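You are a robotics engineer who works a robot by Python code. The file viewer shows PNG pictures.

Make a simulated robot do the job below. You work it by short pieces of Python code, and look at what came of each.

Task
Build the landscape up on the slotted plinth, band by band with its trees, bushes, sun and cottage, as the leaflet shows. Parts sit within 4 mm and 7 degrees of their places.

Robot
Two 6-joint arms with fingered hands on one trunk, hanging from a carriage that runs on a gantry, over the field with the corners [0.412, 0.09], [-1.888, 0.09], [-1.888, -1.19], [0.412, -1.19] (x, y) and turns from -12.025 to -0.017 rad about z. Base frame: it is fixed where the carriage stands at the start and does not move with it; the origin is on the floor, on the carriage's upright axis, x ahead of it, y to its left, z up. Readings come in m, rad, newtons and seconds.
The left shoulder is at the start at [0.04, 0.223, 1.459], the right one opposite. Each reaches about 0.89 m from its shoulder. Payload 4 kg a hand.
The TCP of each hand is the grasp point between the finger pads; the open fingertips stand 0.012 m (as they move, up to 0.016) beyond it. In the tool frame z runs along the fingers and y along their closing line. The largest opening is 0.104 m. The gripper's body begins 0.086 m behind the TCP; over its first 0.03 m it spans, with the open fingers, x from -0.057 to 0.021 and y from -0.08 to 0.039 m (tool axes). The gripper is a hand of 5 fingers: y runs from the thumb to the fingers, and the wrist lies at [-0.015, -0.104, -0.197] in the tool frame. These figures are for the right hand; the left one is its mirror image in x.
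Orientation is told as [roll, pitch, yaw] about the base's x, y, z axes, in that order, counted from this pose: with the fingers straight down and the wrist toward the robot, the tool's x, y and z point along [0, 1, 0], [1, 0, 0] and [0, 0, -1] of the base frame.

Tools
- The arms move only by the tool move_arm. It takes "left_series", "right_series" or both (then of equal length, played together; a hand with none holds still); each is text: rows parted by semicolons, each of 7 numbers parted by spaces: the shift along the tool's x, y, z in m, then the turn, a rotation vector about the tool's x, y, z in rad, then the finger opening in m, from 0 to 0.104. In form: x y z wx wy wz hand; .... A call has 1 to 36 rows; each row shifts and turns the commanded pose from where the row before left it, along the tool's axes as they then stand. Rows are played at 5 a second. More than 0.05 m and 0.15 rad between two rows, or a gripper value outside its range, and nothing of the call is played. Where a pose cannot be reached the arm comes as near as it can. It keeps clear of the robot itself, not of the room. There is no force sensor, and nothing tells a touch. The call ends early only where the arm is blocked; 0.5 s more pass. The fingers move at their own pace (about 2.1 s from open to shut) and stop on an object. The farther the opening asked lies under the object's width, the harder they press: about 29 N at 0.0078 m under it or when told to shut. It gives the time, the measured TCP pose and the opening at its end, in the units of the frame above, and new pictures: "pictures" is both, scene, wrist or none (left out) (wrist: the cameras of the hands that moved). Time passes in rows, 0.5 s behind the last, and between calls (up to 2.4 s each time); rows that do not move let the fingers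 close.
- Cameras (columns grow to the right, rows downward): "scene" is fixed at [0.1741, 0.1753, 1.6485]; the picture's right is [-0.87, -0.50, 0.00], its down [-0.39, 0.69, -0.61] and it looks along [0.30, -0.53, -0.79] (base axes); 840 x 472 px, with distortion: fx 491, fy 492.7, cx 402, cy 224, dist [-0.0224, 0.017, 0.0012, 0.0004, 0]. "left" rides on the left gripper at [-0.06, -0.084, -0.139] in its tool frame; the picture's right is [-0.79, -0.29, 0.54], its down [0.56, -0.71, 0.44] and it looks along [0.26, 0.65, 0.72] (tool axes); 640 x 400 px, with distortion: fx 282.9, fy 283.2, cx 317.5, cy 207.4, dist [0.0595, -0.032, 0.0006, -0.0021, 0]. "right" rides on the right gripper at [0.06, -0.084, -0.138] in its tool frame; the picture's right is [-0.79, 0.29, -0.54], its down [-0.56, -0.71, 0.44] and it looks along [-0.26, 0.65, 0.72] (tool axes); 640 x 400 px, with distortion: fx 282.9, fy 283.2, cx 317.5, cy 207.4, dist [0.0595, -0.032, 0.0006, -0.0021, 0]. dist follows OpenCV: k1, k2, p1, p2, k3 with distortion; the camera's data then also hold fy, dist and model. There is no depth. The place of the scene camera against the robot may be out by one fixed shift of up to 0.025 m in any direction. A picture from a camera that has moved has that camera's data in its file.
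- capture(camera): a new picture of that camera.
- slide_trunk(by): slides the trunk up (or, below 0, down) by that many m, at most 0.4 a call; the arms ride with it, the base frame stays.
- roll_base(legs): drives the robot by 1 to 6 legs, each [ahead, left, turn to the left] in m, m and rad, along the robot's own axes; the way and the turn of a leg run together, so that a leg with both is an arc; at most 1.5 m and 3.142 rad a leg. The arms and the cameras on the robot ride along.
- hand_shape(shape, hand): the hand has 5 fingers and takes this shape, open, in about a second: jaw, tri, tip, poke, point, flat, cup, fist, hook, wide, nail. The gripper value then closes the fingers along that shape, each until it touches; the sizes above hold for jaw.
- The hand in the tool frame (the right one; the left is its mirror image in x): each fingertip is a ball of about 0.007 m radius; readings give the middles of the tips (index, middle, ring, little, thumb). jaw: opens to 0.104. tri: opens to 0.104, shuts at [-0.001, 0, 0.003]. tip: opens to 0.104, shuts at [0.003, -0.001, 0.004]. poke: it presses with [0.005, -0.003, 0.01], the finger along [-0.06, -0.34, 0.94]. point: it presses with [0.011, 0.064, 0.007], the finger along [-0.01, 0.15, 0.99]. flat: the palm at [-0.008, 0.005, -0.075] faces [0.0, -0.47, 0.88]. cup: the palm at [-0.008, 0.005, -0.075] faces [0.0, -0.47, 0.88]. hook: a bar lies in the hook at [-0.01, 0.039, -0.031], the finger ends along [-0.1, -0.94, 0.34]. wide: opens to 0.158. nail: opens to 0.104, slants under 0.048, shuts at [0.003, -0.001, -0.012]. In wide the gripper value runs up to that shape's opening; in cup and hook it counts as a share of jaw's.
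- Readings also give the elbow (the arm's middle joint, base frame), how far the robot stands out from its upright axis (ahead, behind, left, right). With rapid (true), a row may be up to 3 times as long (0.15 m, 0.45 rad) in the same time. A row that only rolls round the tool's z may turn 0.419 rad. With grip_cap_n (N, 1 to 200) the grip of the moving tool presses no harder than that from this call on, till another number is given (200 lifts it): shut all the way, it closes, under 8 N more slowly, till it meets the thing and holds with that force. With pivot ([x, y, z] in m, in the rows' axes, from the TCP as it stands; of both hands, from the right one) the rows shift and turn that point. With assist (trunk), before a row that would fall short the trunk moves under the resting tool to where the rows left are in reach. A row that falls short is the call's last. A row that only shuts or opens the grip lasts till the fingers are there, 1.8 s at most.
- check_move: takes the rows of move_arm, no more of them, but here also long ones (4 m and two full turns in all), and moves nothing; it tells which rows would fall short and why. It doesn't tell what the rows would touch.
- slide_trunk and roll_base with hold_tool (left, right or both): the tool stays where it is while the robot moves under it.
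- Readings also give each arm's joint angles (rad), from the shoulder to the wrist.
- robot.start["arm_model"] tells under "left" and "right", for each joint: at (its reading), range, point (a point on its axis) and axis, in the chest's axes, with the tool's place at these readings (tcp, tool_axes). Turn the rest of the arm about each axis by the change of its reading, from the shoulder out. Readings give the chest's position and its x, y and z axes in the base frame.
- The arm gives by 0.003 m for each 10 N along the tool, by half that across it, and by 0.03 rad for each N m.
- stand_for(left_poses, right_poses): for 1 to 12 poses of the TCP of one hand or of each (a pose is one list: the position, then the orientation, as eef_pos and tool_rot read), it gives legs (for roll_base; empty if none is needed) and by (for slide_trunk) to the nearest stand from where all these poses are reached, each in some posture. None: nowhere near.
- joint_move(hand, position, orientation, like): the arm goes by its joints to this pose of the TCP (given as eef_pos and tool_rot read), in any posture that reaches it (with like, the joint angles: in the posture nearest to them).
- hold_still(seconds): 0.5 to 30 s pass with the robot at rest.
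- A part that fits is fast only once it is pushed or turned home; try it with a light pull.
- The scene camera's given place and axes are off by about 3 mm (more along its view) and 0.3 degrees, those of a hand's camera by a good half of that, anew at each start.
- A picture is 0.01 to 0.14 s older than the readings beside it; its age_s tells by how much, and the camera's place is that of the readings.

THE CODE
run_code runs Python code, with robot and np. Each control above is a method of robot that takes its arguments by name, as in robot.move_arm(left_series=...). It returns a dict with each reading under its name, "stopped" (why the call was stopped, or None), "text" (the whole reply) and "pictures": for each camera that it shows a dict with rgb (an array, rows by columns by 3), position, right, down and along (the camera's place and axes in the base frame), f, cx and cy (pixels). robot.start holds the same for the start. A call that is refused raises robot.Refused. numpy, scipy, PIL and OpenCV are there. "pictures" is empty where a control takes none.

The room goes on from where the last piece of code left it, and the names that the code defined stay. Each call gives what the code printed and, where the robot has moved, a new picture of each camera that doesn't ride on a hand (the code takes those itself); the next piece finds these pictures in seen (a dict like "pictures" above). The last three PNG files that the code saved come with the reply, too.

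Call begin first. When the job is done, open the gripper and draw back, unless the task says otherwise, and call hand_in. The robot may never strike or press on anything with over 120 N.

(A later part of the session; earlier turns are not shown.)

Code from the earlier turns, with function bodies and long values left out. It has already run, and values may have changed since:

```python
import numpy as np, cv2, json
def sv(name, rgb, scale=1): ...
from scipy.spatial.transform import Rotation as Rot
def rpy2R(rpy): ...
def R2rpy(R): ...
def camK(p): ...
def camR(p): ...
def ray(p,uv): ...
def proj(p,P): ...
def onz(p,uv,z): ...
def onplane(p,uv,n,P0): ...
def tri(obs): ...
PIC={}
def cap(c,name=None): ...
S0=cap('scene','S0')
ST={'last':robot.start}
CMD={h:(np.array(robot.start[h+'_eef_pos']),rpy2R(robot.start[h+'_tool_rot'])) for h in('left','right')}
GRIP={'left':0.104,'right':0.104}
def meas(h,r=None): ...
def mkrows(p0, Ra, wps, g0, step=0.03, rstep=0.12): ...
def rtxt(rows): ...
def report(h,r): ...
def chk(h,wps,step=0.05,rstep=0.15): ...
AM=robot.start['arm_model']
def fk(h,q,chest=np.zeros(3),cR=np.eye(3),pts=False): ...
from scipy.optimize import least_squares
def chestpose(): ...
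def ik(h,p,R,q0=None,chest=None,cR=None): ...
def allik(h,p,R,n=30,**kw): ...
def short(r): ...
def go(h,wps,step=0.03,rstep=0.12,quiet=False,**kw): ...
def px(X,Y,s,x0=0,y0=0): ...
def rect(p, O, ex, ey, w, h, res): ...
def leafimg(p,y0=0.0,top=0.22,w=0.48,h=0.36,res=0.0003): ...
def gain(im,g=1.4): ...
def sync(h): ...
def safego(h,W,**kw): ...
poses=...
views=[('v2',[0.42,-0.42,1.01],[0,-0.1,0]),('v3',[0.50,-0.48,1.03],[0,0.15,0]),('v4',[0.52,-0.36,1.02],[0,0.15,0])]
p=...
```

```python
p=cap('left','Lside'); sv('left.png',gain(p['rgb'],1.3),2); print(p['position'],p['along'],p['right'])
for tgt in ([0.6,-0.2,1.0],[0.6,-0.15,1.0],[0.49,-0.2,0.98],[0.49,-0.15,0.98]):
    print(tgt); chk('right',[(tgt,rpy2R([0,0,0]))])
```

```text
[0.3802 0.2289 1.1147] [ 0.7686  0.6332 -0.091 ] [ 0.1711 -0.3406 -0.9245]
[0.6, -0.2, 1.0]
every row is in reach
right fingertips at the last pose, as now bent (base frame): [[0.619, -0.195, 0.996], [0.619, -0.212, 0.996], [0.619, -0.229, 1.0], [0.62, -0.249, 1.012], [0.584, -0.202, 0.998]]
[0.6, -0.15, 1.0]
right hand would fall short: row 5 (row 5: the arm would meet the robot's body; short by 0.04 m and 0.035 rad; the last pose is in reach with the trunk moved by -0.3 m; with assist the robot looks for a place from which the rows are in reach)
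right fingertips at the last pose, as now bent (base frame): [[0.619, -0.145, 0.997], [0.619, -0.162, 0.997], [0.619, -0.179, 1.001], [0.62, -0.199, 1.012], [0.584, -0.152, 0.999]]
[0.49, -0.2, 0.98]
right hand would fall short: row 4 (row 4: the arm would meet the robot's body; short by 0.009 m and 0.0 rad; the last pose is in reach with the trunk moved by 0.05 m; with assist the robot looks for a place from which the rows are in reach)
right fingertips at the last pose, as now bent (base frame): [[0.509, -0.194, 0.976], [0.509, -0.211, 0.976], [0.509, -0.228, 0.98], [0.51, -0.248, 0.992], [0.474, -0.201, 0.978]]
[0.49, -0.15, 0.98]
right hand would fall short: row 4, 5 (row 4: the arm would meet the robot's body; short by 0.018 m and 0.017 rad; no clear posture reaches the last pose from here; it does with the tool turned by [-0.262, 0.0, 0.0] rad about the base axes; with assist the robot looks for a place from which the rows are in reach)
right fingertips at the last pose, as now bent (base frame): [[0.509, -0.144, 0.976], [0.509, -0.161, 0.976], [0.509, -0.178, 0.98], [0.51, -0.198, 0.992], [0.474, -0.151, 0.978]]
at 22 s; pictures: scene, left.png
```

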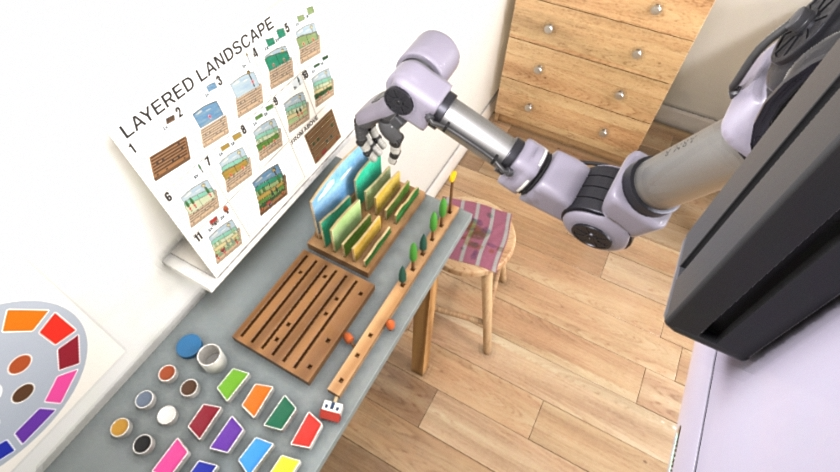

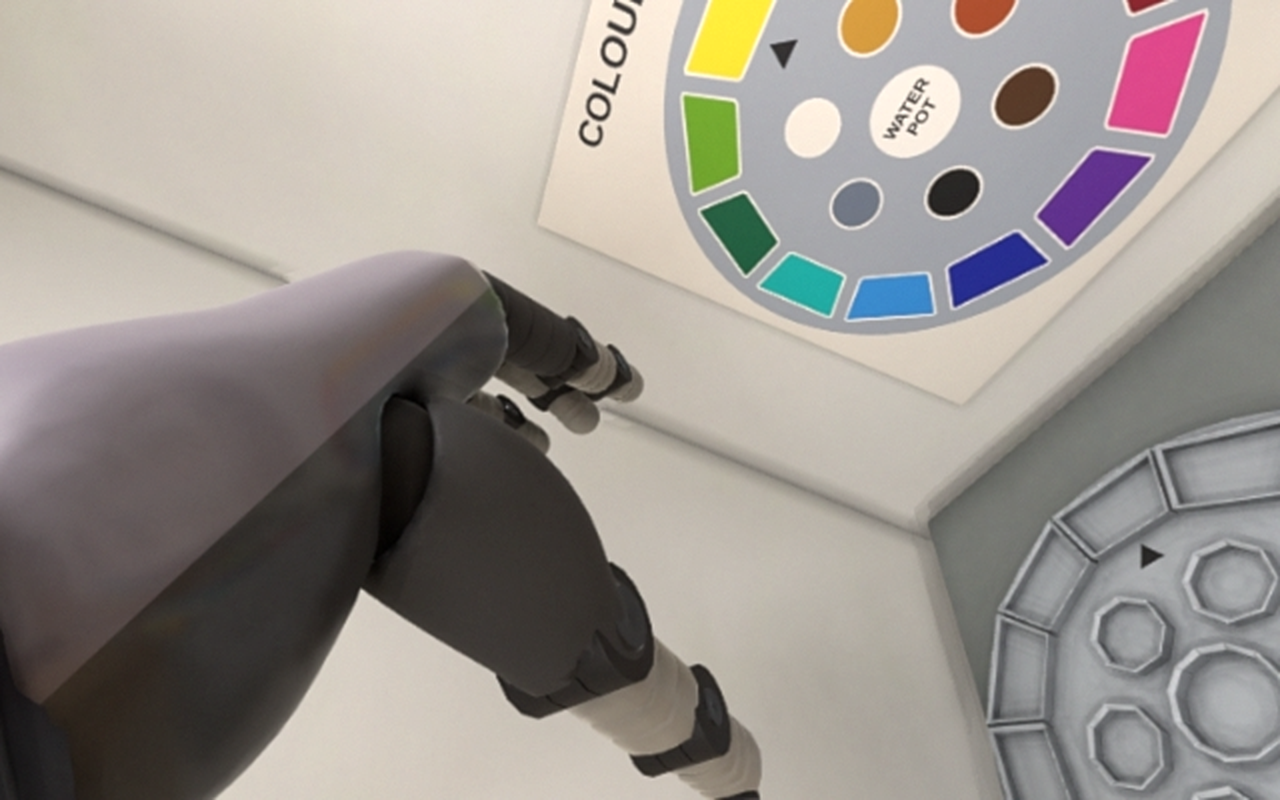

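```python
print(onz(PIC['Lside'],(928/2,522/2),0.80))
safego('right',[([0.45,-0.38,1.08],rpy2R([0,-0.2,0]))])
r=robot.roll_base(legs=[[0,-0.06,0],[0,0,0.1]]); ST['last']=r; print(r['text']); print({k:v for k,v in r['pictures']['scene'].items() if k!='rgb'})
```

```text
[0.7485 0.5214 0.8   ]
right t=23.4 pos [ 0.4528 -0.3827  1.0776] rpy [-0.001 -0.202 -0.005] open 0.0222 err [ 2.8 -2.7 -2.4] [-0.001 -0.002 -0.005] stopped None
time: 25.0
left_eef_pos: [0.4509, 0.3447, 1.084]
left_tool_rot: [0.599, -0.489, 0.121]
left_opening: 0.1034
left_shape: jaw
left_fingertips: [[-0.0108, 0.0581, 0.0031], [0.0106, 0.0591, 0.0043], [0.0307, 0.0586, -0.0003], [0.0544, 0.0549, -0.0184], [0.0005, -0.0589, 0.0026]]
left_joint angles: [-0.162, 0.396, 0.0, 2.159, 2.688, 1.0, -2.845]
left_elbow: [-0.0191, 0.2976, 1.1405]
right_eef_pos: [0.4872, -0.3949, 1.0793]
right_tool_rot: [-0.001, -0.2, 0.093]
right_opening: 0.0222
right_shape: jaw
right_fingertips: [[0.0075, 0.0161, 0.0041], [-0.0094, 0.0166, 0.0039], [-0.0265, 0.0171, -0.0002], [-0.0465, 0.0181, -0.0117], [-0.0004, -0.0176, 0.0024]]
right_joint angles: [-0.253, 0.641, 0.0, 2.171, 0.321, -1.016, 0.414]
right_elbow: [0.044, -0.4855, 1.1855]
trunk travel left (down, up): [-0.712, 0.088]
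robot x, y, heading: [0.0016, -0.0602, 0.1]
stands out: [0.556, 0.094, 0.424, 0.505]
chest position: [0.0003, -0.0601, 1.4594]
chest axes: [[0.995, 0.0995, 0.0], [-0.0995, 0.995, 0.0], [0.0, 0.0, 1.0]]
{'position': array([0.1741, 0.1753, 1.6485]), 'right': array([-0.8685, -0.4957,  0.    ]), 'down': array([-0.3931,  0.6888, -0.6091]), 'along': array([ 0.3019, -0.529 , -0.7931]), 'f': 491.0, 'cx': 402.0, 'cy': 224.0, 'fy': 492.7, 'dist': array([-0.0224,  0.017 ,  0.0012,  0.0004,  0.    ]), 'model': 'radial', 'age_s': 0.091}
at 25 s; pictures: scene
```

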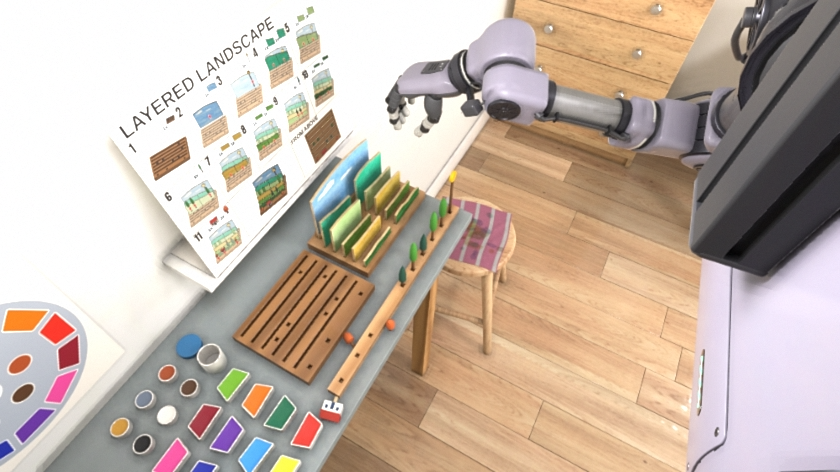

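```python
sync('left');sync('right')
def Rz(a): return Rot.from_euler('z',a).as_matrix()
tg=[[0.62,-0.36,0.94],[0.62,-0.2,0.97],[0.5,-0.41,0.85],[0.42,-0.46,0.92],[0.42,-0.46,1.0],[0.61,-0.11,0.94],[0.49,-0.06,0.85],[0.56,-0.04,0.89],[0.46,-0.03,0.84],[0.5,-0.06,0.98],[0.40,0.04,0.82]]
for bx,by,hd,dz in [(0,-0.15,0.524,0),(0,0,0.25,0),(0,0.0,0.524,0),(0.0,-0.1,0.6,0),(-0.05,-0.1,0.6,-0.05),(-0.05,0.05,0.25,-0.1)]:
    print(bx,by,hd,dz)
    for t in tg:
        q,e=ik('right',np.array(t),rpy2R([0,0,0]),q0=[0.2,0.3,0,1.4,0.1,-0.9,0],chest=np.array([bx,by,1.4585+dz]),cR=Rz(hd)); print('  ',t,np.round(q,2),round(e,4))
for q in ([-0.5,0.25,0,2.3,2.69,1.0,-2.84],[-0.7,0.25,0,2.3,2.69,1.0,-2.84]):
    print(fk('left',q,pts=True))
```

```text
0 -0.15 0.524 0
   [0.62, -0.36, 0.94] [-0.16  0.53  0.    1.68  0.12 -0.98  0.72] 0.0
   [0.62, -0.2, 0.97] [ 0.11  0.09  0.    1.64 -0.24 -1.19  0.56] 0.0
   [0.5, -0.41, 0.85] [-0.49  0.47  0.    1.63 -0.11 -0.64  0.93] 0.0
   [0.42, -0.46, 0.92] [-0.98  0.79  0.    1.92 -0.37 -0.61  1.55] 0.0
   [0.42, -0.46, 1.0] [-1.15  1.06  0.    2.16 -0.4  -0.92  1.81] 0.0294
   [0.61, -0.11, 0.94] [ 0.21 -0.12  0.    1.41 -0.48 -1.07  0.63] 0.0
   [0.49, -0.06, 0.85] [ 0.   -0.32  0.    1.26 -0.85 -0.8   0.89] 0.0
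   [0.56, -0.04, 0.89] [ 0.2  -0.28  0.    1.19 -0.74 -0.91  0.82] 0.0
   [0.46, -0.03, 0.84] [-0.01 -0.39  0.    1.19 -1.   -0.77  1.01] 0.0
   [0.5, -0.06, 0.98] [ 0.04 -0.4   0.    1.69 -0.67 -1.15  0.51] 0.0139
   [0.4, 0.04, 0.82] [ 0.02 -0.4   0.    0.85 -1.47 -0.56  1.57] 0.0417
0 0 0.25 0
   [0.62, -0.36, 0.94] [ 0.12  0.51  0.    1.41  0.37 -0.91  0.22] 0.0
   [0.62, -0.2, 0.97] [ 0.21  0.13  0.    1.55 -0.03 -1.13  0.27] 0.0
   [0.5, -0.41, 0.85] [-0.24  0.57  0.    1.42  0.41 -0.58  0.29] 0.0
   [0.42, -0.46, 0.92] [-0.76  0.96  0.    1.71  0.17 -0.37  0.98] 0.0
   [0.42, -0.46, 1.0] [-1.05  1.38  0.    1.76 -0.39 -0.39  1.96] 0.0356
   [0.61, -0.11, 0.94] [ 0.23 -0.09  0.    1.41 -0.27 -1.03  0.31] 0.0
   [0.49, -0.06, 0.85] [-0.05 -0.27  0.    1.4  -0.54 -0.75  0.43] 0.0
   [0.56, -0.04, 0.89] [ 0.15 -0.26  0.    1.3  -0.51 -0.86  0.42] 0.0
   [0.46, -0.03, 0.84] [-0.1  -0.35  0.    1.37 -0.67 -0.68  0.5 ] 0.0
   [0.5, -0.06, 0.98] [-0.02 -0.39  0.    1.8  -0.5  -1.13  0.18] 0.0
   [0.4, 0.04, 0.82] [-0.19 -0.4   0.    1.13 -1.3  -0.38  1.14] 0.0325
0 0.0 0.524 0
   [0.62, -0.36, 0.94] [-0.46  0.94  0.    1.55  0.39 -0.59  0.89] 0.0
   [0.62, -0.2, 0.97] [-0.16  0.55  0.    1.77  0.13 -1.07  0.73] 0.0
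   [0.5, -0.41, 0.85] [-0.68  0.77  0.    1.39 -0.05 -0.25  1.21] 0.0
   [0.42, -0.46, 0.92] [-1.15  1.14  0.    1.38 -1.38 -0.29  3.  ] 0.029
   [0.42, -0.46, 1.0] [-1.15  1.05  0.    1.74 -0.6  -0.71  2.07] 0.0968
   [0.61, -0.11, 0.94] [-0.01  0.23  0.    1.66 -0.13 -1.1   0.62] 0.0
   [0.49, -0.06, 0.85] [-0.22 -0.06  0.    1.58 -0.48 -0.83  0.73] 0.0
   [0.56, -0.04, 0.89] [-0.03 -0.01  0.    1.54 -0.39 -0.97  0.65] 0.0
   [0.46, -0.03, 0.84] [-0.24 -0.16  0.    1.54 -0.61 -0.78  0.77] 0.0
   [0.5, -0.06, 0.98] [-0.19 -0.08  0.    2.   -0.39 -1.23  0.5 ] 0.0
   [0.4, 0.04, 0.82] [-0.27 -0.36  0.    1.4  -0.95 -0.67  0.96] 0.0
0.0 -0.1 0.6 0
   [0.62, -0.36, 0.94] [-0.42  0.81  0.    1.69  0.2  -0.79  1.01] 0.0
   [0.62, -0.2, 0.97] [-0.06  0.34  0.    1.77 -0.07 -1.19  0.72] 0.0
   [0.5, -0.41, 0.85] [-0.68  0.65  0.    1.56 -0.19 -0.47  1.28] 0.0
   [0.42, -0.46, 0.92] [-1.15  0.93  0.    1.75 -0.68 -0.53  2.11] 0.0174
   [0.42, -0.46, 1.0] [-1.15  0.93  0.    2.06 -0.47 -0.98  1.81] 0.0698
   [0.61, -0.11, 0.94] [ 0.07  0.07  0.    1.58 -0.32 -1.13  0.67] 0.0
   [0.49, -0.06, 0.85] [-0.12 -0.2   0.    1.45 -0.69 -0.85  0.86] 0.0
   [0.56, -0.04, 0.89] [ 0.07 -0.14  0.    1.4  -0.58 -0.97  0.78] 0.0
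   [0.46, -0.03, 0.84] [-0.13 -0.29  0.    1.39 -0.83 -0.8   0.94] 0.0
   [0.5, -0.06, 0.98] [-0.09 -0.28  0.    1.86 -0.61 -1.2   0.55] 0.0
   [0.4, 0.04, 0.82] [-0.12 -0.4   0.    1.17 -1.15 -0.69  1.22] 0.0127
-0.05 -0.1 0.6 -0.05
   [0.62, -0.36, 0.94] [-0.32  0.92  0.    1.68  0.37 -0.87  0.95] 0.0
   [0.62, -0.2, 0.97] [ 0.08  0.43  0.    1.74  0.04 -1.29  0.68] 0.0
   [0.5, -0.41, 0.85] [-0.69  0.83  0.    1.66 -0.01 -0.56  1.28] 0.0
   [0.42, -0.46, 0.92] [-1.15  1.11  0.    1.85 -0.48 -0.7   2.07] 0.0429
   [0.42, -0.46, 1.0] [-1.15  1.13  0.    2.14 -0.39 -1.18  1.9 ] 0.0922
   [0.61, -0.11, 0.94] [ 0.21  0.14  0.    1.57 -0.23 -1.24  0.62] 0.0
   [0.49, -0.06, 0.85] [-0.02 -0.14  0.    1.54 -0.56 -1.01  0.74] 0.0
   [0.56, -0.04, 0.89] [ 0.19 -0.08  0.    1.44 -0.47 -1.1   0.7 ] 0.0
   [0.46, -0.03, 0.84] [-0.04 -0.24  0.    1.5  -0.69 -0.96  0.78] 0.0
   [0.5, -0.06, 0.98] [ 0.07 -0.18  0.    1.88 -0.52 -1.38  0.51] 0.0
   [0.4, 0.04, 0.82] [-0.04 -0.4   0.    1.33 -0.93 -0.85  0.95] 0.009
-0.05 0.05 0.25 -0.1
   [0.62, -0.36, 0.94] [ 0.29  0.67  0.    1.4   0.55 -1.08  0.16] 0.0
   [0.62, -0.2, 0.97] [ 0.38  0.31  0.    1.59  0.15 -1.34  0.24] 0.0
   [0.5, -0.41, 0.85] [-0.23  0.84  0.    1.54  0.64 -0.7   0.35] 0.0
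   [0.42, -0.46, 0.92] [-0.92  1.47  0.    1.4  -0.76  0.06  2.43] 0.0335
   [0.42, -0.46, 1.0] [-0.52  1.49  0.    1.72  1.13 -0.76  0.59] 0.0886
   [0.61, -0.11, 0.94] [ 0.39  0.06  0.    1.53 -0.1  -1.29  0.24] 0.0
   [0.49, -0.06, 0.85] [ 0.04 -0.17  0.    1.68 -0.32 -1.09  0.26] 0.0
   [0.56, -0.04, 0.89] [ 0.26 -0.15  0.    1.53 -0.32 -1.17  0.27] 0.0
   [0.46, -0.03, 0.84] [-0.02 -0.28  0.    1.7  -0.43 -1.04  0.25] 0.0
   [0.5, -0.06, 0.98] [ 0.19 -0.21  0.    1.95 -0.34 -1.49  0.14] 0.0
   [0.4, 0.04, 0.82] [-0.11 -0.4   0.    1.68 -0.43 -0.94  0.2 ] 0.0311
(array([ 0.356 ,  0.2965, -0.4588]), array([[-0.1956,  0.9578,  0.2108],
       [ 0.8913,  0.084 ,  0.4455],
       [ 0.409 ,  0.2751, -0.8701]]), array([[ 0.04  ,  0.1524,  0.    ],
       [ 0.04  ,  0.223 ,  0.    ],
       [-0.008 ,  0.2485, -0.0878],
       [-0.0933,  0.3081, -0.3072],
       [ 0.0091,  0.2974, -0.3154],
       [ 0.2114,  0.2133, -0.3097],
       [ 0.2524,  0.2356, -0.3388]]))
(array([ 0.2586,  0.2965, -0.5124]), array([[-0.1105,  0.9933,  0.0337],
       [ 0.8913,  0.084 ,  0.4455],
       [ 0.4397,  0.0793, -0.8947]]), array([[ 0.04  ,  0.1524,  0.    ],
       [ 0.04  ,  0.223 ,  0.    ],
       [-0.0244,  0.2485, -0.0765],
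       [-0.1516,  0.3081, -0.2746],
       [-0.0529,  0.2974, -0.303 ],
       [ 0.1465,  0.2133, -0.3376],
       [ 0.1808,  0.2356, -0.3742]]))
at 25 s; pictures: none, as the robot has not moved
```

```python
def base():
    ch,cR=chestpose(); return np.array([ch[0],ch[1],np.arctan2(cR[1,0],cR[0,0])])
def base_to(x,y,hd,quiet=False,**kw):
    b=base(); legs=[]
    d=Rz(b[2]).T@np.array([x-b[0],y-b[1],0])
    if np.linalg.norm(d)>0.002: legs.append([float(d[0]),float(d[1]),0.0])
    if abs(hd-b[2])>0.004: legs.append([0.0,0.0,float(hd-b[2])])
    if not legs: return
    r=robot.roll_base(legs=legs,**kw); ST['last']=r; sync('left'); sync('right')
    if r['stopped'] or 'cut' in r['text'] or 'bump' in r['text']: print(r['text'])
    if not quiet: print('base',base(),'right',r['right_eef_pos'],r['right_tool_rot'])
    return r
print(onz(S0,(630,165),0),onz(S0,(497,117),0))
base_to(-0.05,-0.28,0.1)
ch,cR=chestpose()
qL=[-0.1,0.25,0,2.0,-0.3,-0.9,0.2]
p,R=fk('left',qL,ch,cR); print(p,R2rpy(R),meas('left')[0])
r=robot.joint_move(hand='left',position=[float(v) for v in p],orientation=[float(v) for v in R2rpy(R)],like=qL); ST['last']=r; sync('left'); print(r['text'])
```

```text
[ 0.0467 -1.756   0.    ] [ 0.7211 -1.7593  0.    ]
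base [-0.0473 -0.2837  0.107 ] right [0.4424, -0.6145, 1.0785] [0.0, -0.201, 0.103]
[0.4098 0.1707 1.0933] [ 0.3899 -0.4103  0.1368] [0.3996 0.1271 1.0828]
time: 31.1
left_eef_pos: [0.4095, 0.1706, 1.0928]
left_tool_rot: [0.392, -0.411, 0.135]
left_opening: 0.1035
left_shape: jaw
left_fingertips: [[-0.0108, 0.0581, 0.0031], [0.0106, 0.0591, 0.0043], [0.0307, 0.0586, -0.0003], [0.0544, 0.0549, -0.0184], [0.0005, -0.0589, 0.0026]]
left_joint angles: [-0.099, 0.246, 0.0, 1.993, -0.304, -0.894, 0.197]
left_elbow: [-0.0437, 0.0253, 1.1244]
right_eef_pos: [0.4423, -0.6149, 1.0785]
right_tool_rot: [0.0, -0.201, 0.103]
right_opening: 0.0222
right_shape: jaw
right_fingertips: [[0.0075, 0.0161, 0.0041], [-0.0094, 0.0166, 0.0039], [-0.0265, 0.0171, -0.0002], [-0.0465, 0.0181, -0.0117], [-0.0004, -0.0176, 0.0024]]
right_joint angles: [-0.253, 0.639, 0.0, 2.169, 0.321, -1.012, 0.412]
right_elbow: [-0.0041, -0.709, 1.1869]
trunk travel left (down, up): [-0.712, 0.088]
robot x, y, heading: [-0.0483, -0.2827, 0.109]
stands out: [0.571, 0.094, 0.456, 0.505]
chest position: [-0.0492, -0.2828, 1.4614]
chest axes: [[0.9943, 0.1068, 0.0], [-0.1068, 0.9943, -0.0001], [0.0, 0.0001, 1.0]]
at 31 s; pictures: scene
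```

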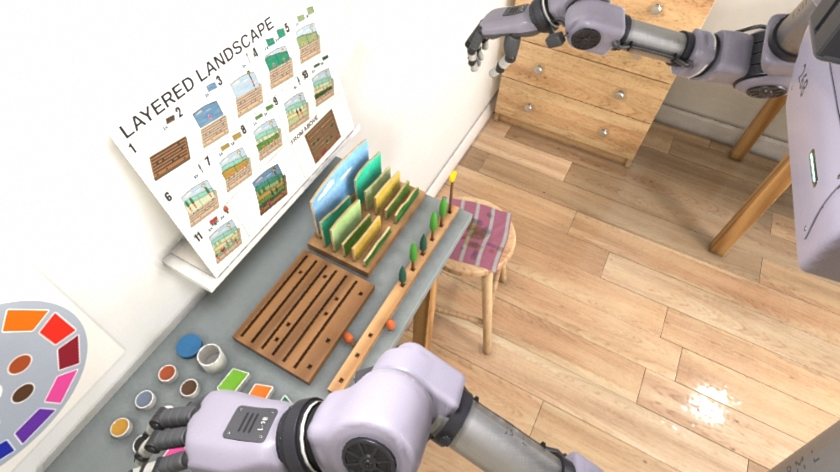

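```python
def camtool(p,h_pose):
    pos,R=h_pose; return R.T@(p['position']-pos), R.T@camR(p)
r=robot.hold_still(seconds=0.5); ST['last']=r; sync('left'); sync('right')
pl=cap('left'); pr_=cap('right')
CT={'left':camtool(pl,meas('left')),'right':camtool(pr_,meas('right'))}; print(CT)
CAM0={'left':pl,'right':pr_}
def vcam(h,pos,R):
    c=dict(CAM0[h]); t,M=CT[h]; c['position']=pos+R@t; A=R@M; c['right'],c['down'],c['along']=A.T; return c
chB=np.array([0,0.08,1.4585]); cRB=Rz(0.3)
tgt=np.array([0.56,-0.1,0.89])
best=[]
rs=np.random.RandomState(1)
def cost(x):
    q=np.zeros(7); q[[0,1,3,4,5,6]]=x; p,R,P=fk('left',q,chB,cRB,True); c=vcam('left',p,R)
    Q=(tgt-c['position'])@camR(c); Q=Q/np.linalg.norm(Q)
    want=np.array([0.5,0.0,1]); want/=np.linalg.norm(want)
    pts=np.array([p+R@np.array(v) for v in [[0.06,0.04,-0.03],[-0.03,0.04,-0.03],[0.06,-0.05,-0.02],[-0.03,-0.05,-0.02],[0,0,0],[-0.07,-0.09,-0.14],[0.06,0.04,-0.12]]]+[P[5],P[6]])
    res=list((Q-want)*np.array([1,0.5,1]))+list((c['position']-np.array([0.56,0.2,0.98]))*np.array([3,1,2]))
    res+=list(10*np.maximum(0,0.985-pts[:,2]))+list(10*np.maximum(0,pts[:,0]-0.61))+list(10*np.maximum(0,0.12-pts[:,1]))+list(10*np.maximum(0,P[:,1]-0.40))+[3*max(0,-0.05-q[1])]
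    return np.array(res)
rg=np.array(AM['left']['range'])[[0,1,3,4,5,6]]
for i in range(25):
    s=least_squares(cost,rg[:,0]+rs.rand(6)*(rg[:,1]-rg[:,0]),bounds=(rg[:,0]+0.05,rg[:,1]-0.05)) if False else least_squares(cost,rg[:,0]+0.1+rs.rand(6)*(rg[:,1]-rg[:,0]-0.2),bounds=(rg[:,0]+0.05,rg[:,1]-0.05),max_nfev=60)
    best.append((s.cost,s.x))
best.sort(key=lambda a:a[0])
for c_,x in best[:12]:
    q=np.zeros(7); q[[0,1,3,4,5,6]]=x; p,R,P=fk('left',q,chB,cRB,True); c=vcam('left',p,R)
    print(round(c_,4),np.round(q,2),p,R2rpy(R),c['position'],proj(c,tgt))
```

```text
{'left': (array([-0.0593, -0.0836, -0.139 ]), array([[-0.7878,  0.5593,  0.2578],
       [-0.2897, -0.706 ,  0.6463],
       [ 0.5435,  0.4345,  0.7182]])), 'right': (array([ 0.0588, -0.0857, -0.1385]), array([[-0.7883, -0.5586, -0.2579],
       [ 0.2888, -0.7062,  0.6465],
       [-0.5433,  0.4351,  0.718 ]]))}
0.0141 [ 0.82 -0.06  0.    0.08 -2.06  1.73 -1.31] [0.4975 0.1762 1.0348] [ 1.7301  0.5856 -2.6944] [0.5451 0.3409 1.0139] [[463.4645 194.5161]]
0.0141 [ 0.82 -0.06  0.    0.08 -2.06  1.73 -1.31] [0.4975 0.1762 1.0348] [ 1.7301  0.5856 -2.6944] [0.5451 0.3409 1.0139] [[463.4643 194.5169]]
0.0141 [ 0.82 -0.06  0.    0.08 -2.06  1.73 -1.31] [0.4975 0.1762 1.0348] [ 1.7301  0.5856 -2.6944] [0.5451 0.3409 1.0139] [[463.4643 194.5169]]
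0.0141 [ 0.82 -0.06  0.    0.08 -2.06  1.73 -1.31] [0.4975 0.1762 1.0348] [ 1.7301  0.5856 -2.6944] [0.5451 0.3409 1.0139] [[463.4645 194.5159]]
0.0141 [ 0.82 -0.06  0.    0.08 -2.06  1.73 -1.31] [0.4975 0.1762 1.0348] [ 1.7301  0.5856 -2.6944] [0.5451 0.3409 1.0139] [[463.4647 194.5155]]
0.0141 [ 0.82 -0.06  0.    0.08 -2.06  1.73 -1.31] [0.4975 0.1762 1.0348] [ 1.7301  0.5856 -2.6944] [0.5451 0.3409 1.0139] [[463.4647 194.5152]]
0.0141 [ 0.82 -0.06  0.    0.08 -2.06  1.73 -1.31] [0.4975 0.1762 1.0348] [ 1.7301  0.5856 -2.6944] [0.5451 0.3409 1.0139] [[463.4648 194.5149]]
0.0324 [ 0.75 -0.1   0.    0.49  1.36 -1.83  2.15] [0.4995 0.1829 1.0415] [ 1.9601  0.5177 -2.4892] [0.5351 0.3436 0.9893] [[459.5918 140.8654]]
0.0432 [ 0.78 -0.1   0.    0.55  1.5  -1.62 -2.95] [0.5686 0.192  1.0495] [ 1.3146 -0.3402 -2.2908] [0.5033 0.3442 1.0007] [[477.3338 156.7501]]
0.0432 [ 0.78 -0.1   0.    0.55  1.5  -1.62 -2.95] [0.5686 0.192  1.0495] [ 1.3146 -0.3402 -2.2908] [0.5033 0.3442 1.0007] [[477.334  156.7506]]
0.0869 [ 0.71 -0.06  0.    0.58 -2.27  1.32  2.95] [0.5449 0.2164 1.0221] [-0.9789  0.3697 -0.1889] [0.5287 0.3032 1.1705] [[453.5376 230.0207]]
0.1291 [ 0.99 -0.09  0.    0.08  1.45 -1.22 -0.57] [0.5601 0.1981 1.029 ] [-1.3265  0.0373 -0.1801] [0.5028 0.3311 1.1232] [[388.0737 312.6326]]
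at 32 s; pictures: scene
```

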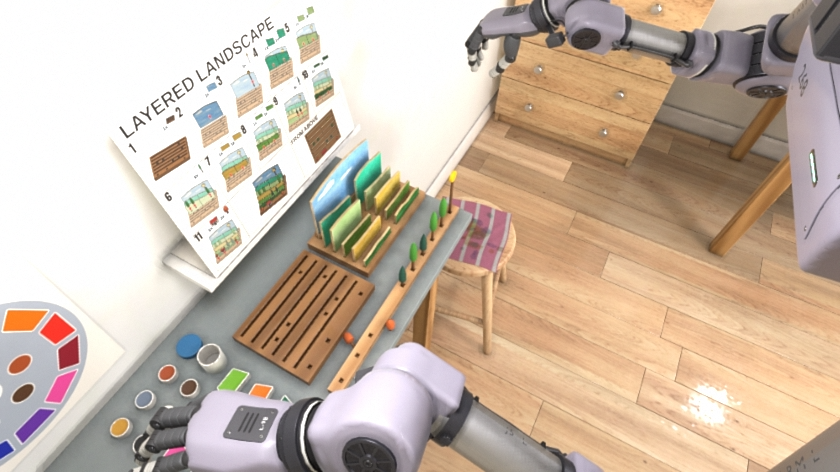

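```python
ch,cR=chestpose()
for q in ([-0.35,0.1,0,2.25,0.0,-0.9,0.0],[-0.35,0.1,0,2.25,0.3,-1.1,-0.3],[-0.45,0.12,0,2.3,0.3,-1.1,-0.5]):
    p,R,P=fk('left',q,chB,cRB,True); print(p,R2rpy(R),'\n',P[3:], p+R@np.array([0.06,0.05,0]))
qL=[-0.35,0.1,0,2.25,0.3,-1.1,-0.3]
q0=np.array(ST['last']['left_joint angles'])
W=[fk('left',q0+(np.array(qL)-q0)*s,ch,cR)+(0.01,) for s in np.linspace(0,1,7)[1:]]
print([w[0] for w in W]); chk('left',W);
```

```text
[0.3148 0.487  1.0528] [ 0.0999 -0.3509  0.2313] 
 [[-0.1228  0.3114  1.1264]
 [-0.0231  0.3382  1.1295]
 [ 0.1542  0.4443  1.2026]
 [ 0.198   0.4592  1.173 ]] [0.3448 0.5554 1.0756]
[0.2968 0.4295 1.0084] [ 0.0285 -0.174  -0.043 ] 
 [[-0.1228  0.3114  1.1264]
 [-0.0231  0.3382  1.1295]
 [ 0.1602  0.4448  1.1849]
 [ 0.2004  0.4443  1.1474]] [0.3483 0.4873 1.0187]
[0.2572 0.4286 0.9962] [ 0.1654 -0.1059 -0.2155] 
 [[-0.1558  0.3083  1.1377]
 [-0.0557  0.3338  1.1355]
 [ 0.1316  0.438   1.1812]
 [ 0.1698  0.4371  1.1416]] [0.3174 0.476  1.0113]
[array([0.3936, 0.1472, 1.0719]), array([0.3779, 0.1209, 1.0531]), array([0.3615, 0.093 , 1.0374]), array([0.3444, 0.0639, 1.025 ]), array([0.327 , 0.0338, 1.0163]), array([0.3091, 0.0033, 1.0113])]
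every row is in reach
left fingertips at the last pose, as now bent (base frame): [[0.363, -0.021, 1.019], [0.369, -0.001, 1.019], [0.373, 0.02, 1.023], [0.372, 0.044, 1.041], [0.254, 0.016, 1.0]]
at 32 s; pictures: scene
```

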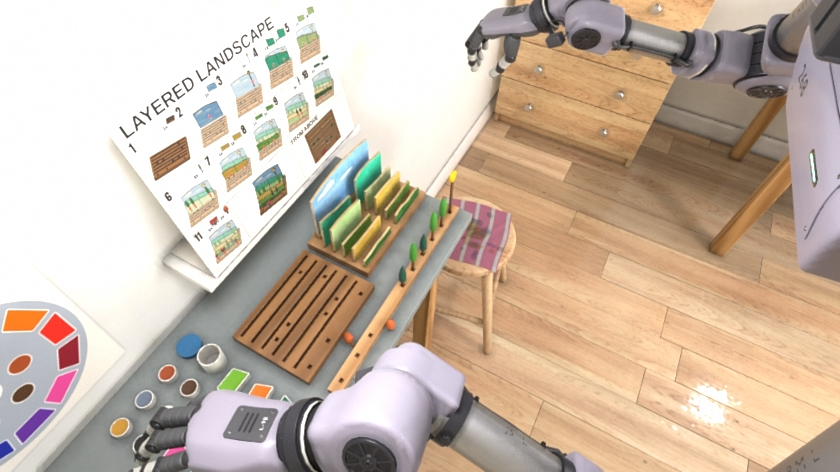

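```python
qL=np.array([-0.8,0.08,0,2.25,0.25,-0.9,-0.3])
p,R,P=fk('left',qL,chB,cRB,True); print(p,R2rpy(R),'\n',P[3:], p+R@np.array([0.06,0.05,0]))
qm=np.array([-0.45,0.15,0,2.3,0.0,-0.9,0.0])
W=[fk('left',q0+(qm-q0)*s,ch,cR)+(0.01,) for s in np.linspace(0,1,5)[1:]]+[fk('left',qm+(qL-qm)*s,ch,cR)+(0.01,) for s in np.linspace(0,1,5)[1:]]
print(np.array([w[0] for w in W])); r=safego('left',W); print(r['left_joint angles'],r['stands out'])
sv('left.png',cap('left')['rgb'],1.5)
```

```text
[0.1164 0.3801 0.9145] [-0.0322  0.0707  0.0158] 
 [[-0.2507  0.2646  1.1978]
 [-0.1597  0.2895  1.1557]
 [ 0.0257  0.4001  1.1181]
 [ 0.0557  0.3991  1.072 ]] [0.1652 0.4409 0.909 ]
[[ 0.3833  0.1433  1.0749]
 [ 0.3568  0.1154  1.0608]
 [ 0.3295  0.088   1.0512]
 [ 0.3019  0.0614  1.046 ]
 [ 0.2625  0.0448  1.006 ]
 [ 0.219   0.0272  0.971 ]
 [ 0.1722  0.0087  0.9413]
 [ 0.1226 -0.0106  0.9174]]
left t=35.3 pos [ 0.1244 -0.0117  0.9198] rpy [-0.037  0.063 -0.173] open 0.0094 err [ 1.8 -1.1  2.4] [-0.006 -0.007  0.005] stopped None
[-0.803, 0.079, 0.0, 2.257, 0.253, -0.899, -0.297] [0.502, 0.252, 0.34, 0.505]
at 35 s; pictures: scene, left.png
```

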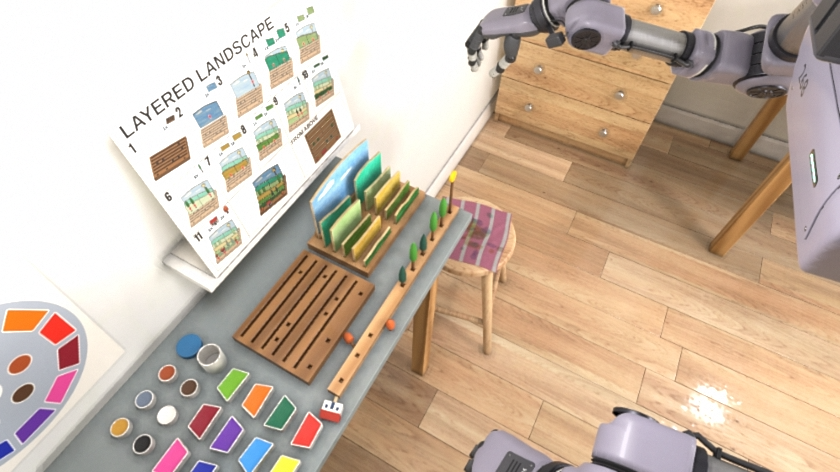

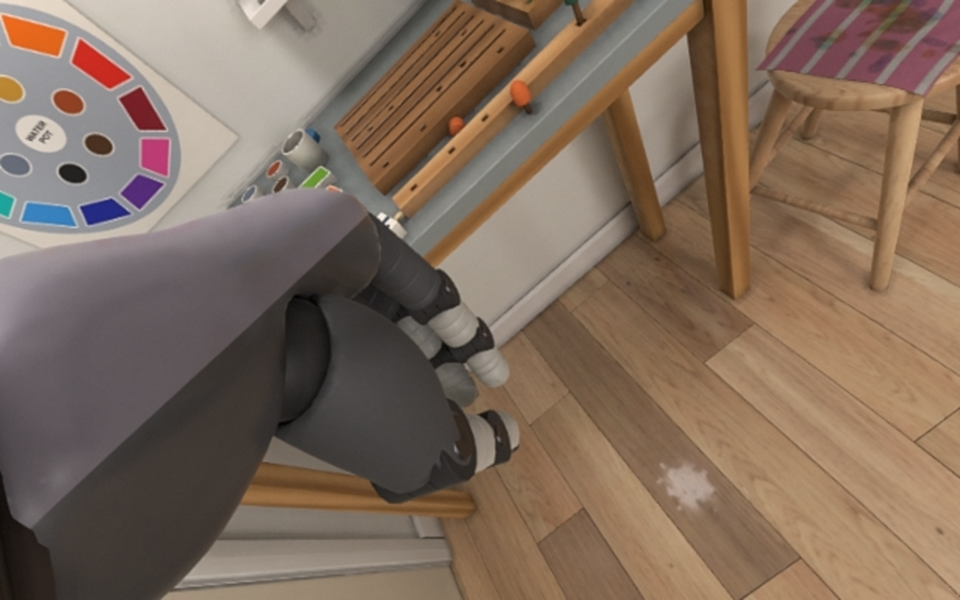

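```python
base_to(0,-0.1,0.3)
def settle(t=0.5):
    r=robot.hold_still(seconds=t); ST['last']=r; return r
settle(1.0); sync('right'); print(base())
P=np.array([0.42,-0.16,1.2]); d=P-S0['position']; d/=np.linalg.norm(d)
yaw=np.arctan2(d[0],-d[1]); roll=np.arcsin(-d[2]); print(roll,yaw,rpy2R([roll,0,yaw])[:,0],-d)
print(ik('right',P,rpy2R([roll,0,yaw])),allik('right',P,rpy2R([roll,0,yaw]),10))
chk('right',[(P,rpy2R([roll,0,yaw]))]);
```

```text
base [ 0.0015 -0.1021  0.297 ] right [0.5457, -0.3348, 1.0795] [0.0, -0.198, 0.291]
[ 0.0016 -0.102   0.2972]
0.8232095116711539 0.6327746935044528 [-0.4021  0.5482  0.7333] [-0.4021  0.5482  0.7333]
(array([-0.0787,  0.8026,  0.    ,  2.4068,  1.3652, -1.141 ,  0.6117]), np.float64(1.523634386039451e-08)) [array([-0.0237,  0.8072,  0.    ,  1.9942, -1.5724,  1.1316, -2.9442]), array([-0.7886,  2.3154,  0.    ,  2.4087,  1.7128,  0.4422,  0.7233]), array([-0.0787,  0.8026,  0.    ,  2.4068,  1.3652, -1.141 ,  0.6117]), array([-0.8494,  2.4586,  0.    ,  2.0095, -1.9363, -0.6091, -1.7346])]
every row is in reach
right fingertips at the last pose, as now bent (base frame): [[0.429, -0.144, 1.201], [0.436, -0.154, 1.189], [0.445, -0.165, 1.179], [0.459, -0.183, 1.173], [0.405, -0.17, 1.198]]
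at 39 s; pictures: scene
```

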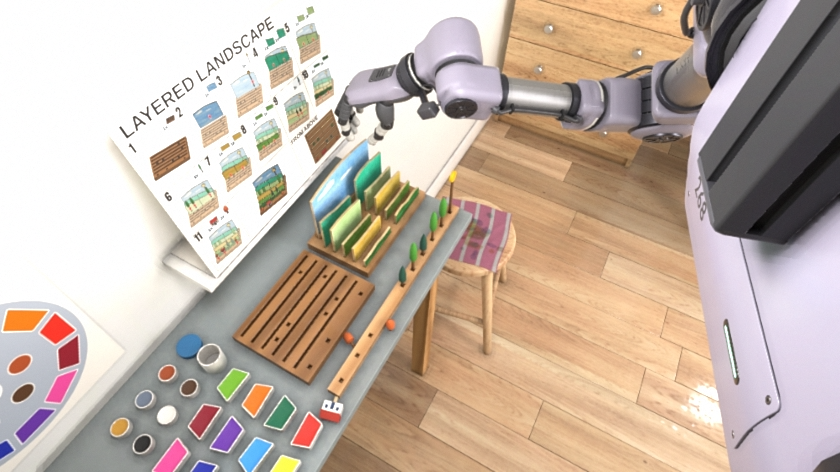

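```python
safego('right',[(P,rpy2R([roll,0,yaw]),0.004)]); settle(1.0)
def grid(im,u0,v0,res,stp=0.01,lab=True,su=1,sv_=1,alpha=0.35):
    # pixel (i,j) <-> u=u0+su*i*res, v=v0+sv_*j*res
    ov=im.copy(); H,W_=im.shape[:2]; tx=[]
    for k in range(int(np.floor(min(u0,u0+su*W_*res)/stp)),int(np.ceil(max(u0,u0+su*W_*res)/stp))+1):
        i=int(round((k*stp-u0)/res/su)); cv2.line(ov,(i,0),(i,H),(255,0,255) if k%5==0 else (0,160,255),1); tx.append(('%d'%round(k*stp*1000),(i+2,12)))
    for k in range(int(np.floor(min(v0,v0+sv_*H*res)/stp)),int(np.ceil(max(v0,v0+sv_*H*res)/stp))+1):
        j=int(round((k*stp-v0)/res/sv_)); cv2.line(ov,(0,j),(W_,j),(255,0,255) if k%5==0 else (0,160,255),1); tx.append(('%d'%round(k*stp*1000),(2,j-2)))
    out=cv2.addWeighted(ov,alpha,im,1-alpha,0)
    if lab:
        for t,xy in tx: cv2.putText(out,t,xy,cv2.FONT_HERSHEY_SIMPLEX,0.4,(255,0,0),1,cv2.LINE_AA)
    return out
def sideview(S,xoff=0.005):
    p,R=meas('right'); O=p+R@np.array([xoff,0.07,-0.13])
    return grid(rect(S,O,-R[:,1],R[:,2],0.14,0.155,0.00025),0.07,-0.13,0.00025,su=-1)
ims=[];HS={}
for shp in ['jaw','tri','tip']:
    if shp!='jaw':
        r=robot.hand_shape(shape=shp,hand='right'); ST['last']=r; GRIP['right']=0.104
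    row=[]
    for g in (0.02,0.004):
        r=go('right',[(None,None,g,12)],quiet=True); print(shp,g,r['right_opening'],r['right_fingertips'])
        S=cap('scene'); HS[shp,g]=(S,cap('right'),r); row.append(sideview(S))
    ims.append(np.vstack(row))
sv('shapes.png',np.hstack(ims))
sv('shapesw.png',np.hstack([np.vstack([gain(HS[s,g][1]['rgb'][110:390,230:490]) for g in (0.02,0.004)]) for s in ['jaw','tri','tip']]),2)
```

```text
right t=41.0 pos [ 0.4196 -0.1626  1.1985] rpy [ 0.82  -0.001  0.634] open 0.0051 err [-0.4 -2.6 -1.5] [-0.002 -0.003  0.001] stopped None
jaw 0.02 0.0213 [[0.007, 0.0169, 0.0037], [-0.0096, 0.0172, 0.0041], [-0.0269, 0.0167, 0.0003], [-0.047, 0.0185, -0.012], [0.0004, -0.0181, 0.0028]]
jaw 0.004 0.0028 [[0.0063, 0.0088, 0.0039], [-0.0104, 0.0095, 0.0037], [-0.0264, 0.0089, 0.0012], [-0.0451, 0.0099, -0.0119], [-0.0002, -0.0097, 0.0026]]
tri 0.02 0.0187 [[0.007, 0.0162, 0.0036], [-0.0099, 0.0167, 0.0034], [-0.0262, -0.0068, -0.0551], [-0.0425, -0.0097, -0.0615], [-0.0001, -0.019, 0.0026]]
tri 0.004 0.0024 [[0.0061, 0.0087, 0.0041], [-0.0104, 0.0082, 0.0037], [-0.0258, -0.0067, -0.0552], [-0.0425, -0.0097, -0.0615], [-0.0001, -0.0093, 0.003]]
tip 0.02 0.0194 [[0.0068, 0.016, 0.0041], [-0.0101, -0.004, -0.0476], [-0.0258, -0.0067, -0.0552], [-0.0425, -0.0097, -0.0615], [-0.0001, -0.0189, 0.0036]]
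tip 0.004 0.0038 [[0.0065, 0.0097, 0.0039], [-0.0099, -0.0038, -0.0466], [-0.0261, -0.0065, -0.0552], [-0.0425, -0.0097, -0.0615], [0.0006, -0.0093, 0.003]]
at 64 s; pictures: scene, shapes.png, shapesw.png
```

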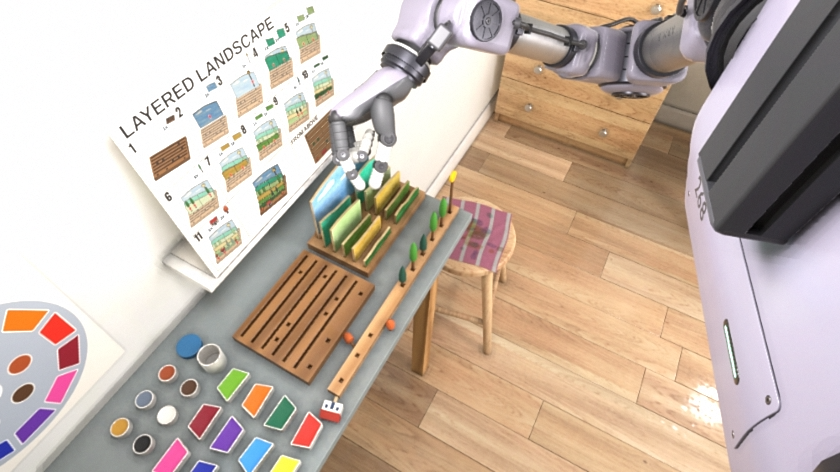

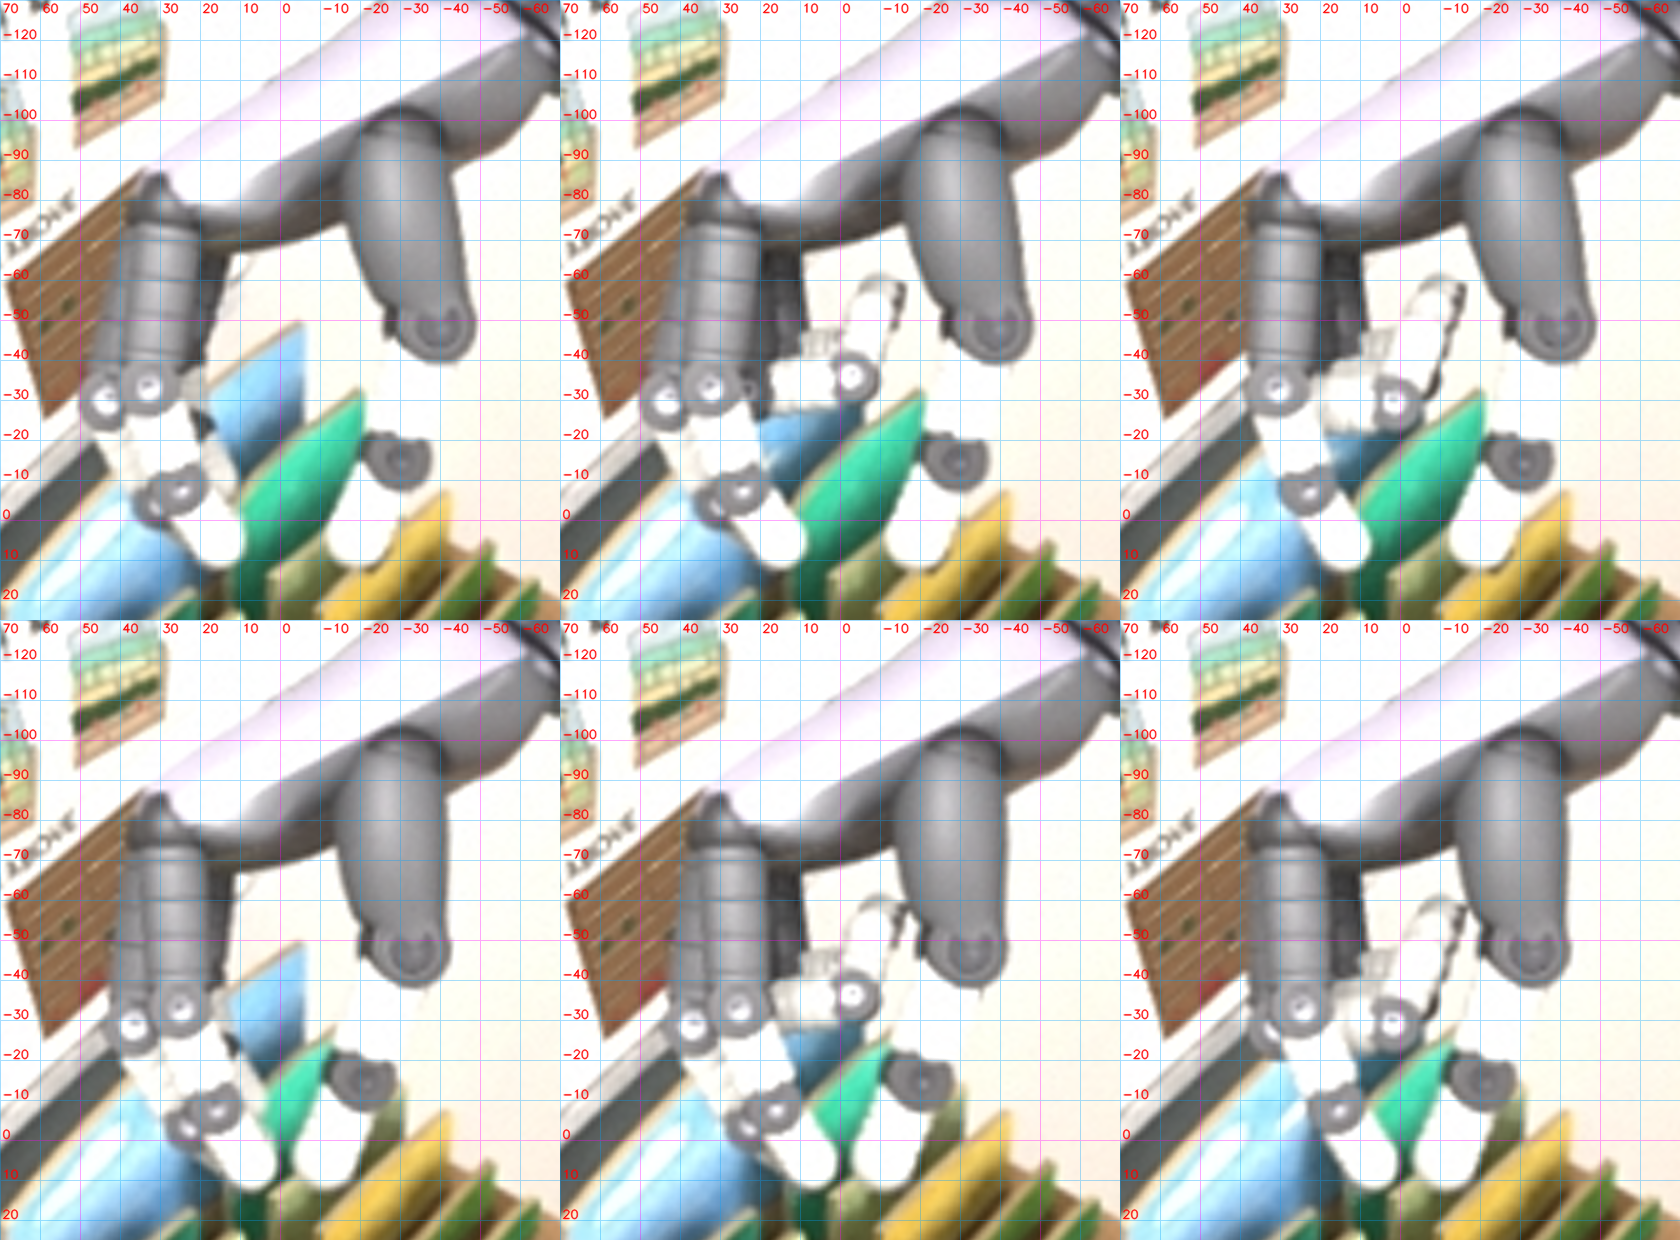

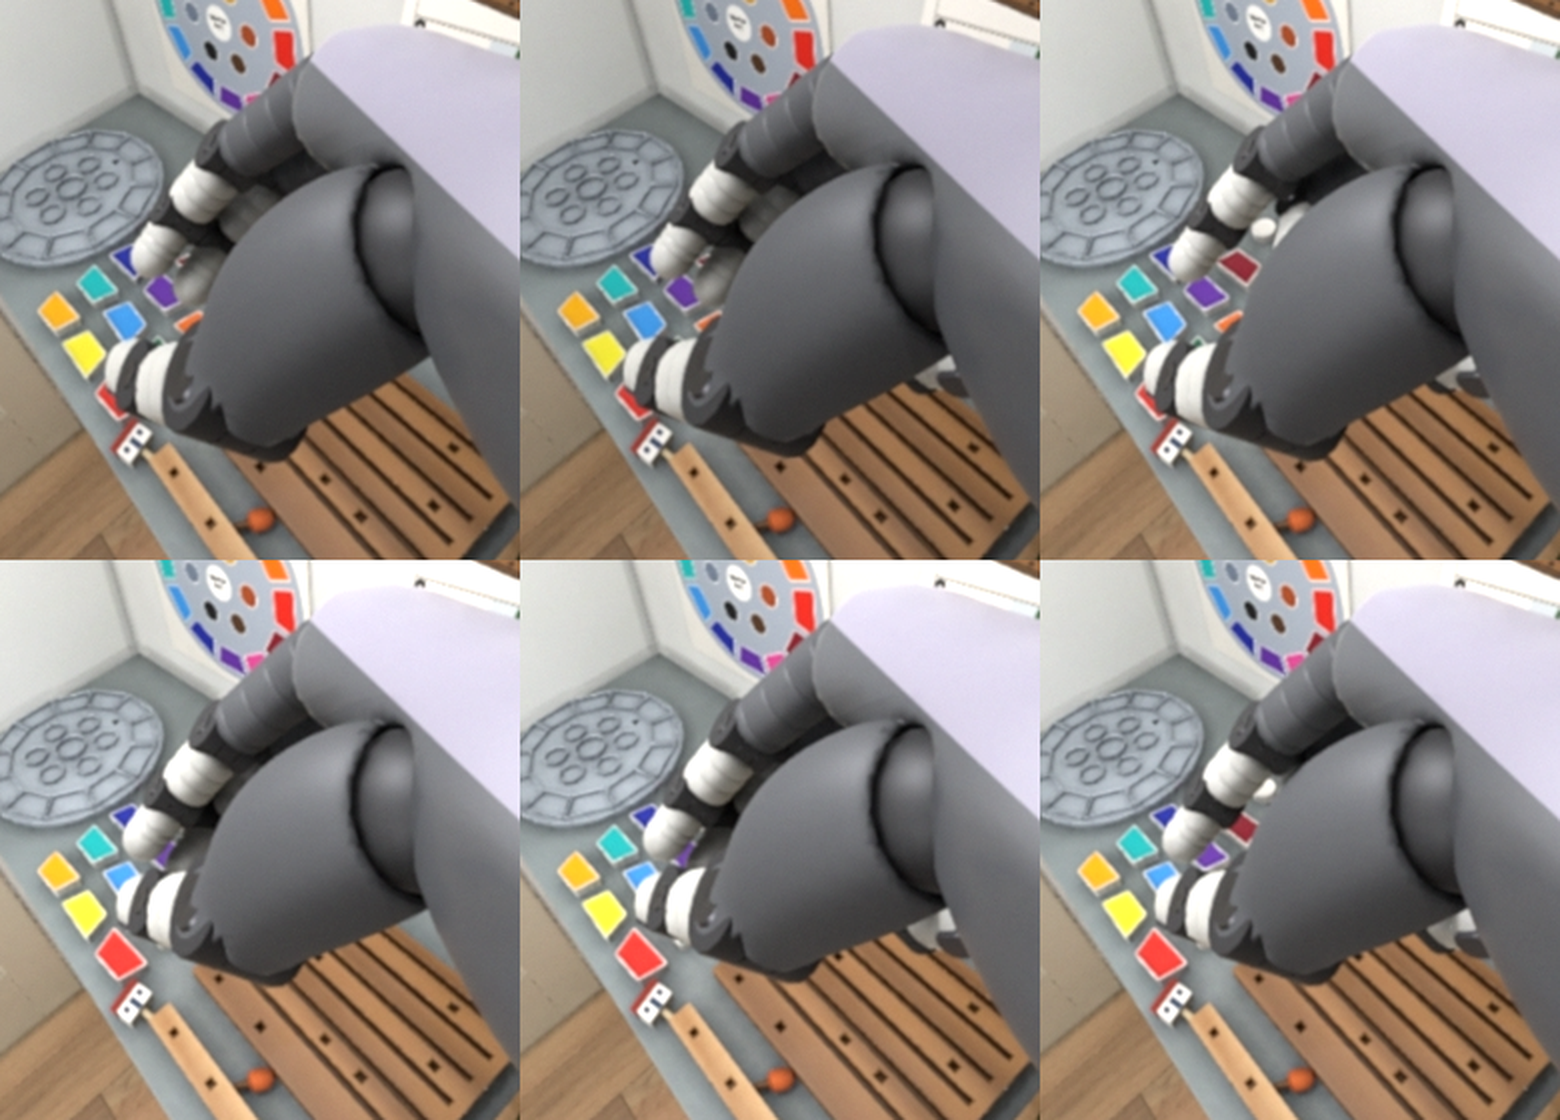

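```python
def view(nme,pp,rpy,save=True,sc=2.5):
    safego('right',[(pp,rpy2R(rpy))]); settle(0.6); p=cap('right',nme); p['pose']=meas('right')
    if save: sv(nme+'.png',gain(p['rgb'],1.3),sc)
    return p
sync('right')
safego('right',[([0.48,-0.25,1.08],rpy2R([0.2,0,0.2]),0.02)])
view('w1',[0.54,-0.25,0.97],[0,0.0,0])
view('w2',[0.50,-0.3,0.97],[0.5,-0.1,0.2])
view('w3',[0.50,-0.24,0.90],[0,-0.2,0.3])
```

```text
right t=66.3 pos [ 0.4793 -0.2498  1.0816] rpy [0.198 0.001 0.197] open 0.0195 err [-0.7  0.2  1.6] [-0.002  0.001 -0.003] stopped None
right t=67.9 pos [ 0.5394 -0.2485  0.9704] rpy [-0.001  0.003 -0.003] open 0.0195 err [-0.6  1.5  0.4] [-0.001  0.003 -0.003] stopped None
right t=69.9 pos [ 0.5004 -0.2986  0.9717] rpy [ 0.499 -0.094  0.197] open 0.0195 err [0.4 1.4 1.7] [-0.002  0.006 -0.003] stopped None
right t=71.9 pos [ 0.5003 -0.2368  0.9003] rpy [-0.003 -0.199  0.303] open 0.0195 err [0.3 3.2 0.3] [-0.003  0.     0.002] stopped None
at 72 s; pictures: scene, w1.png, w2.png, w3.png
```

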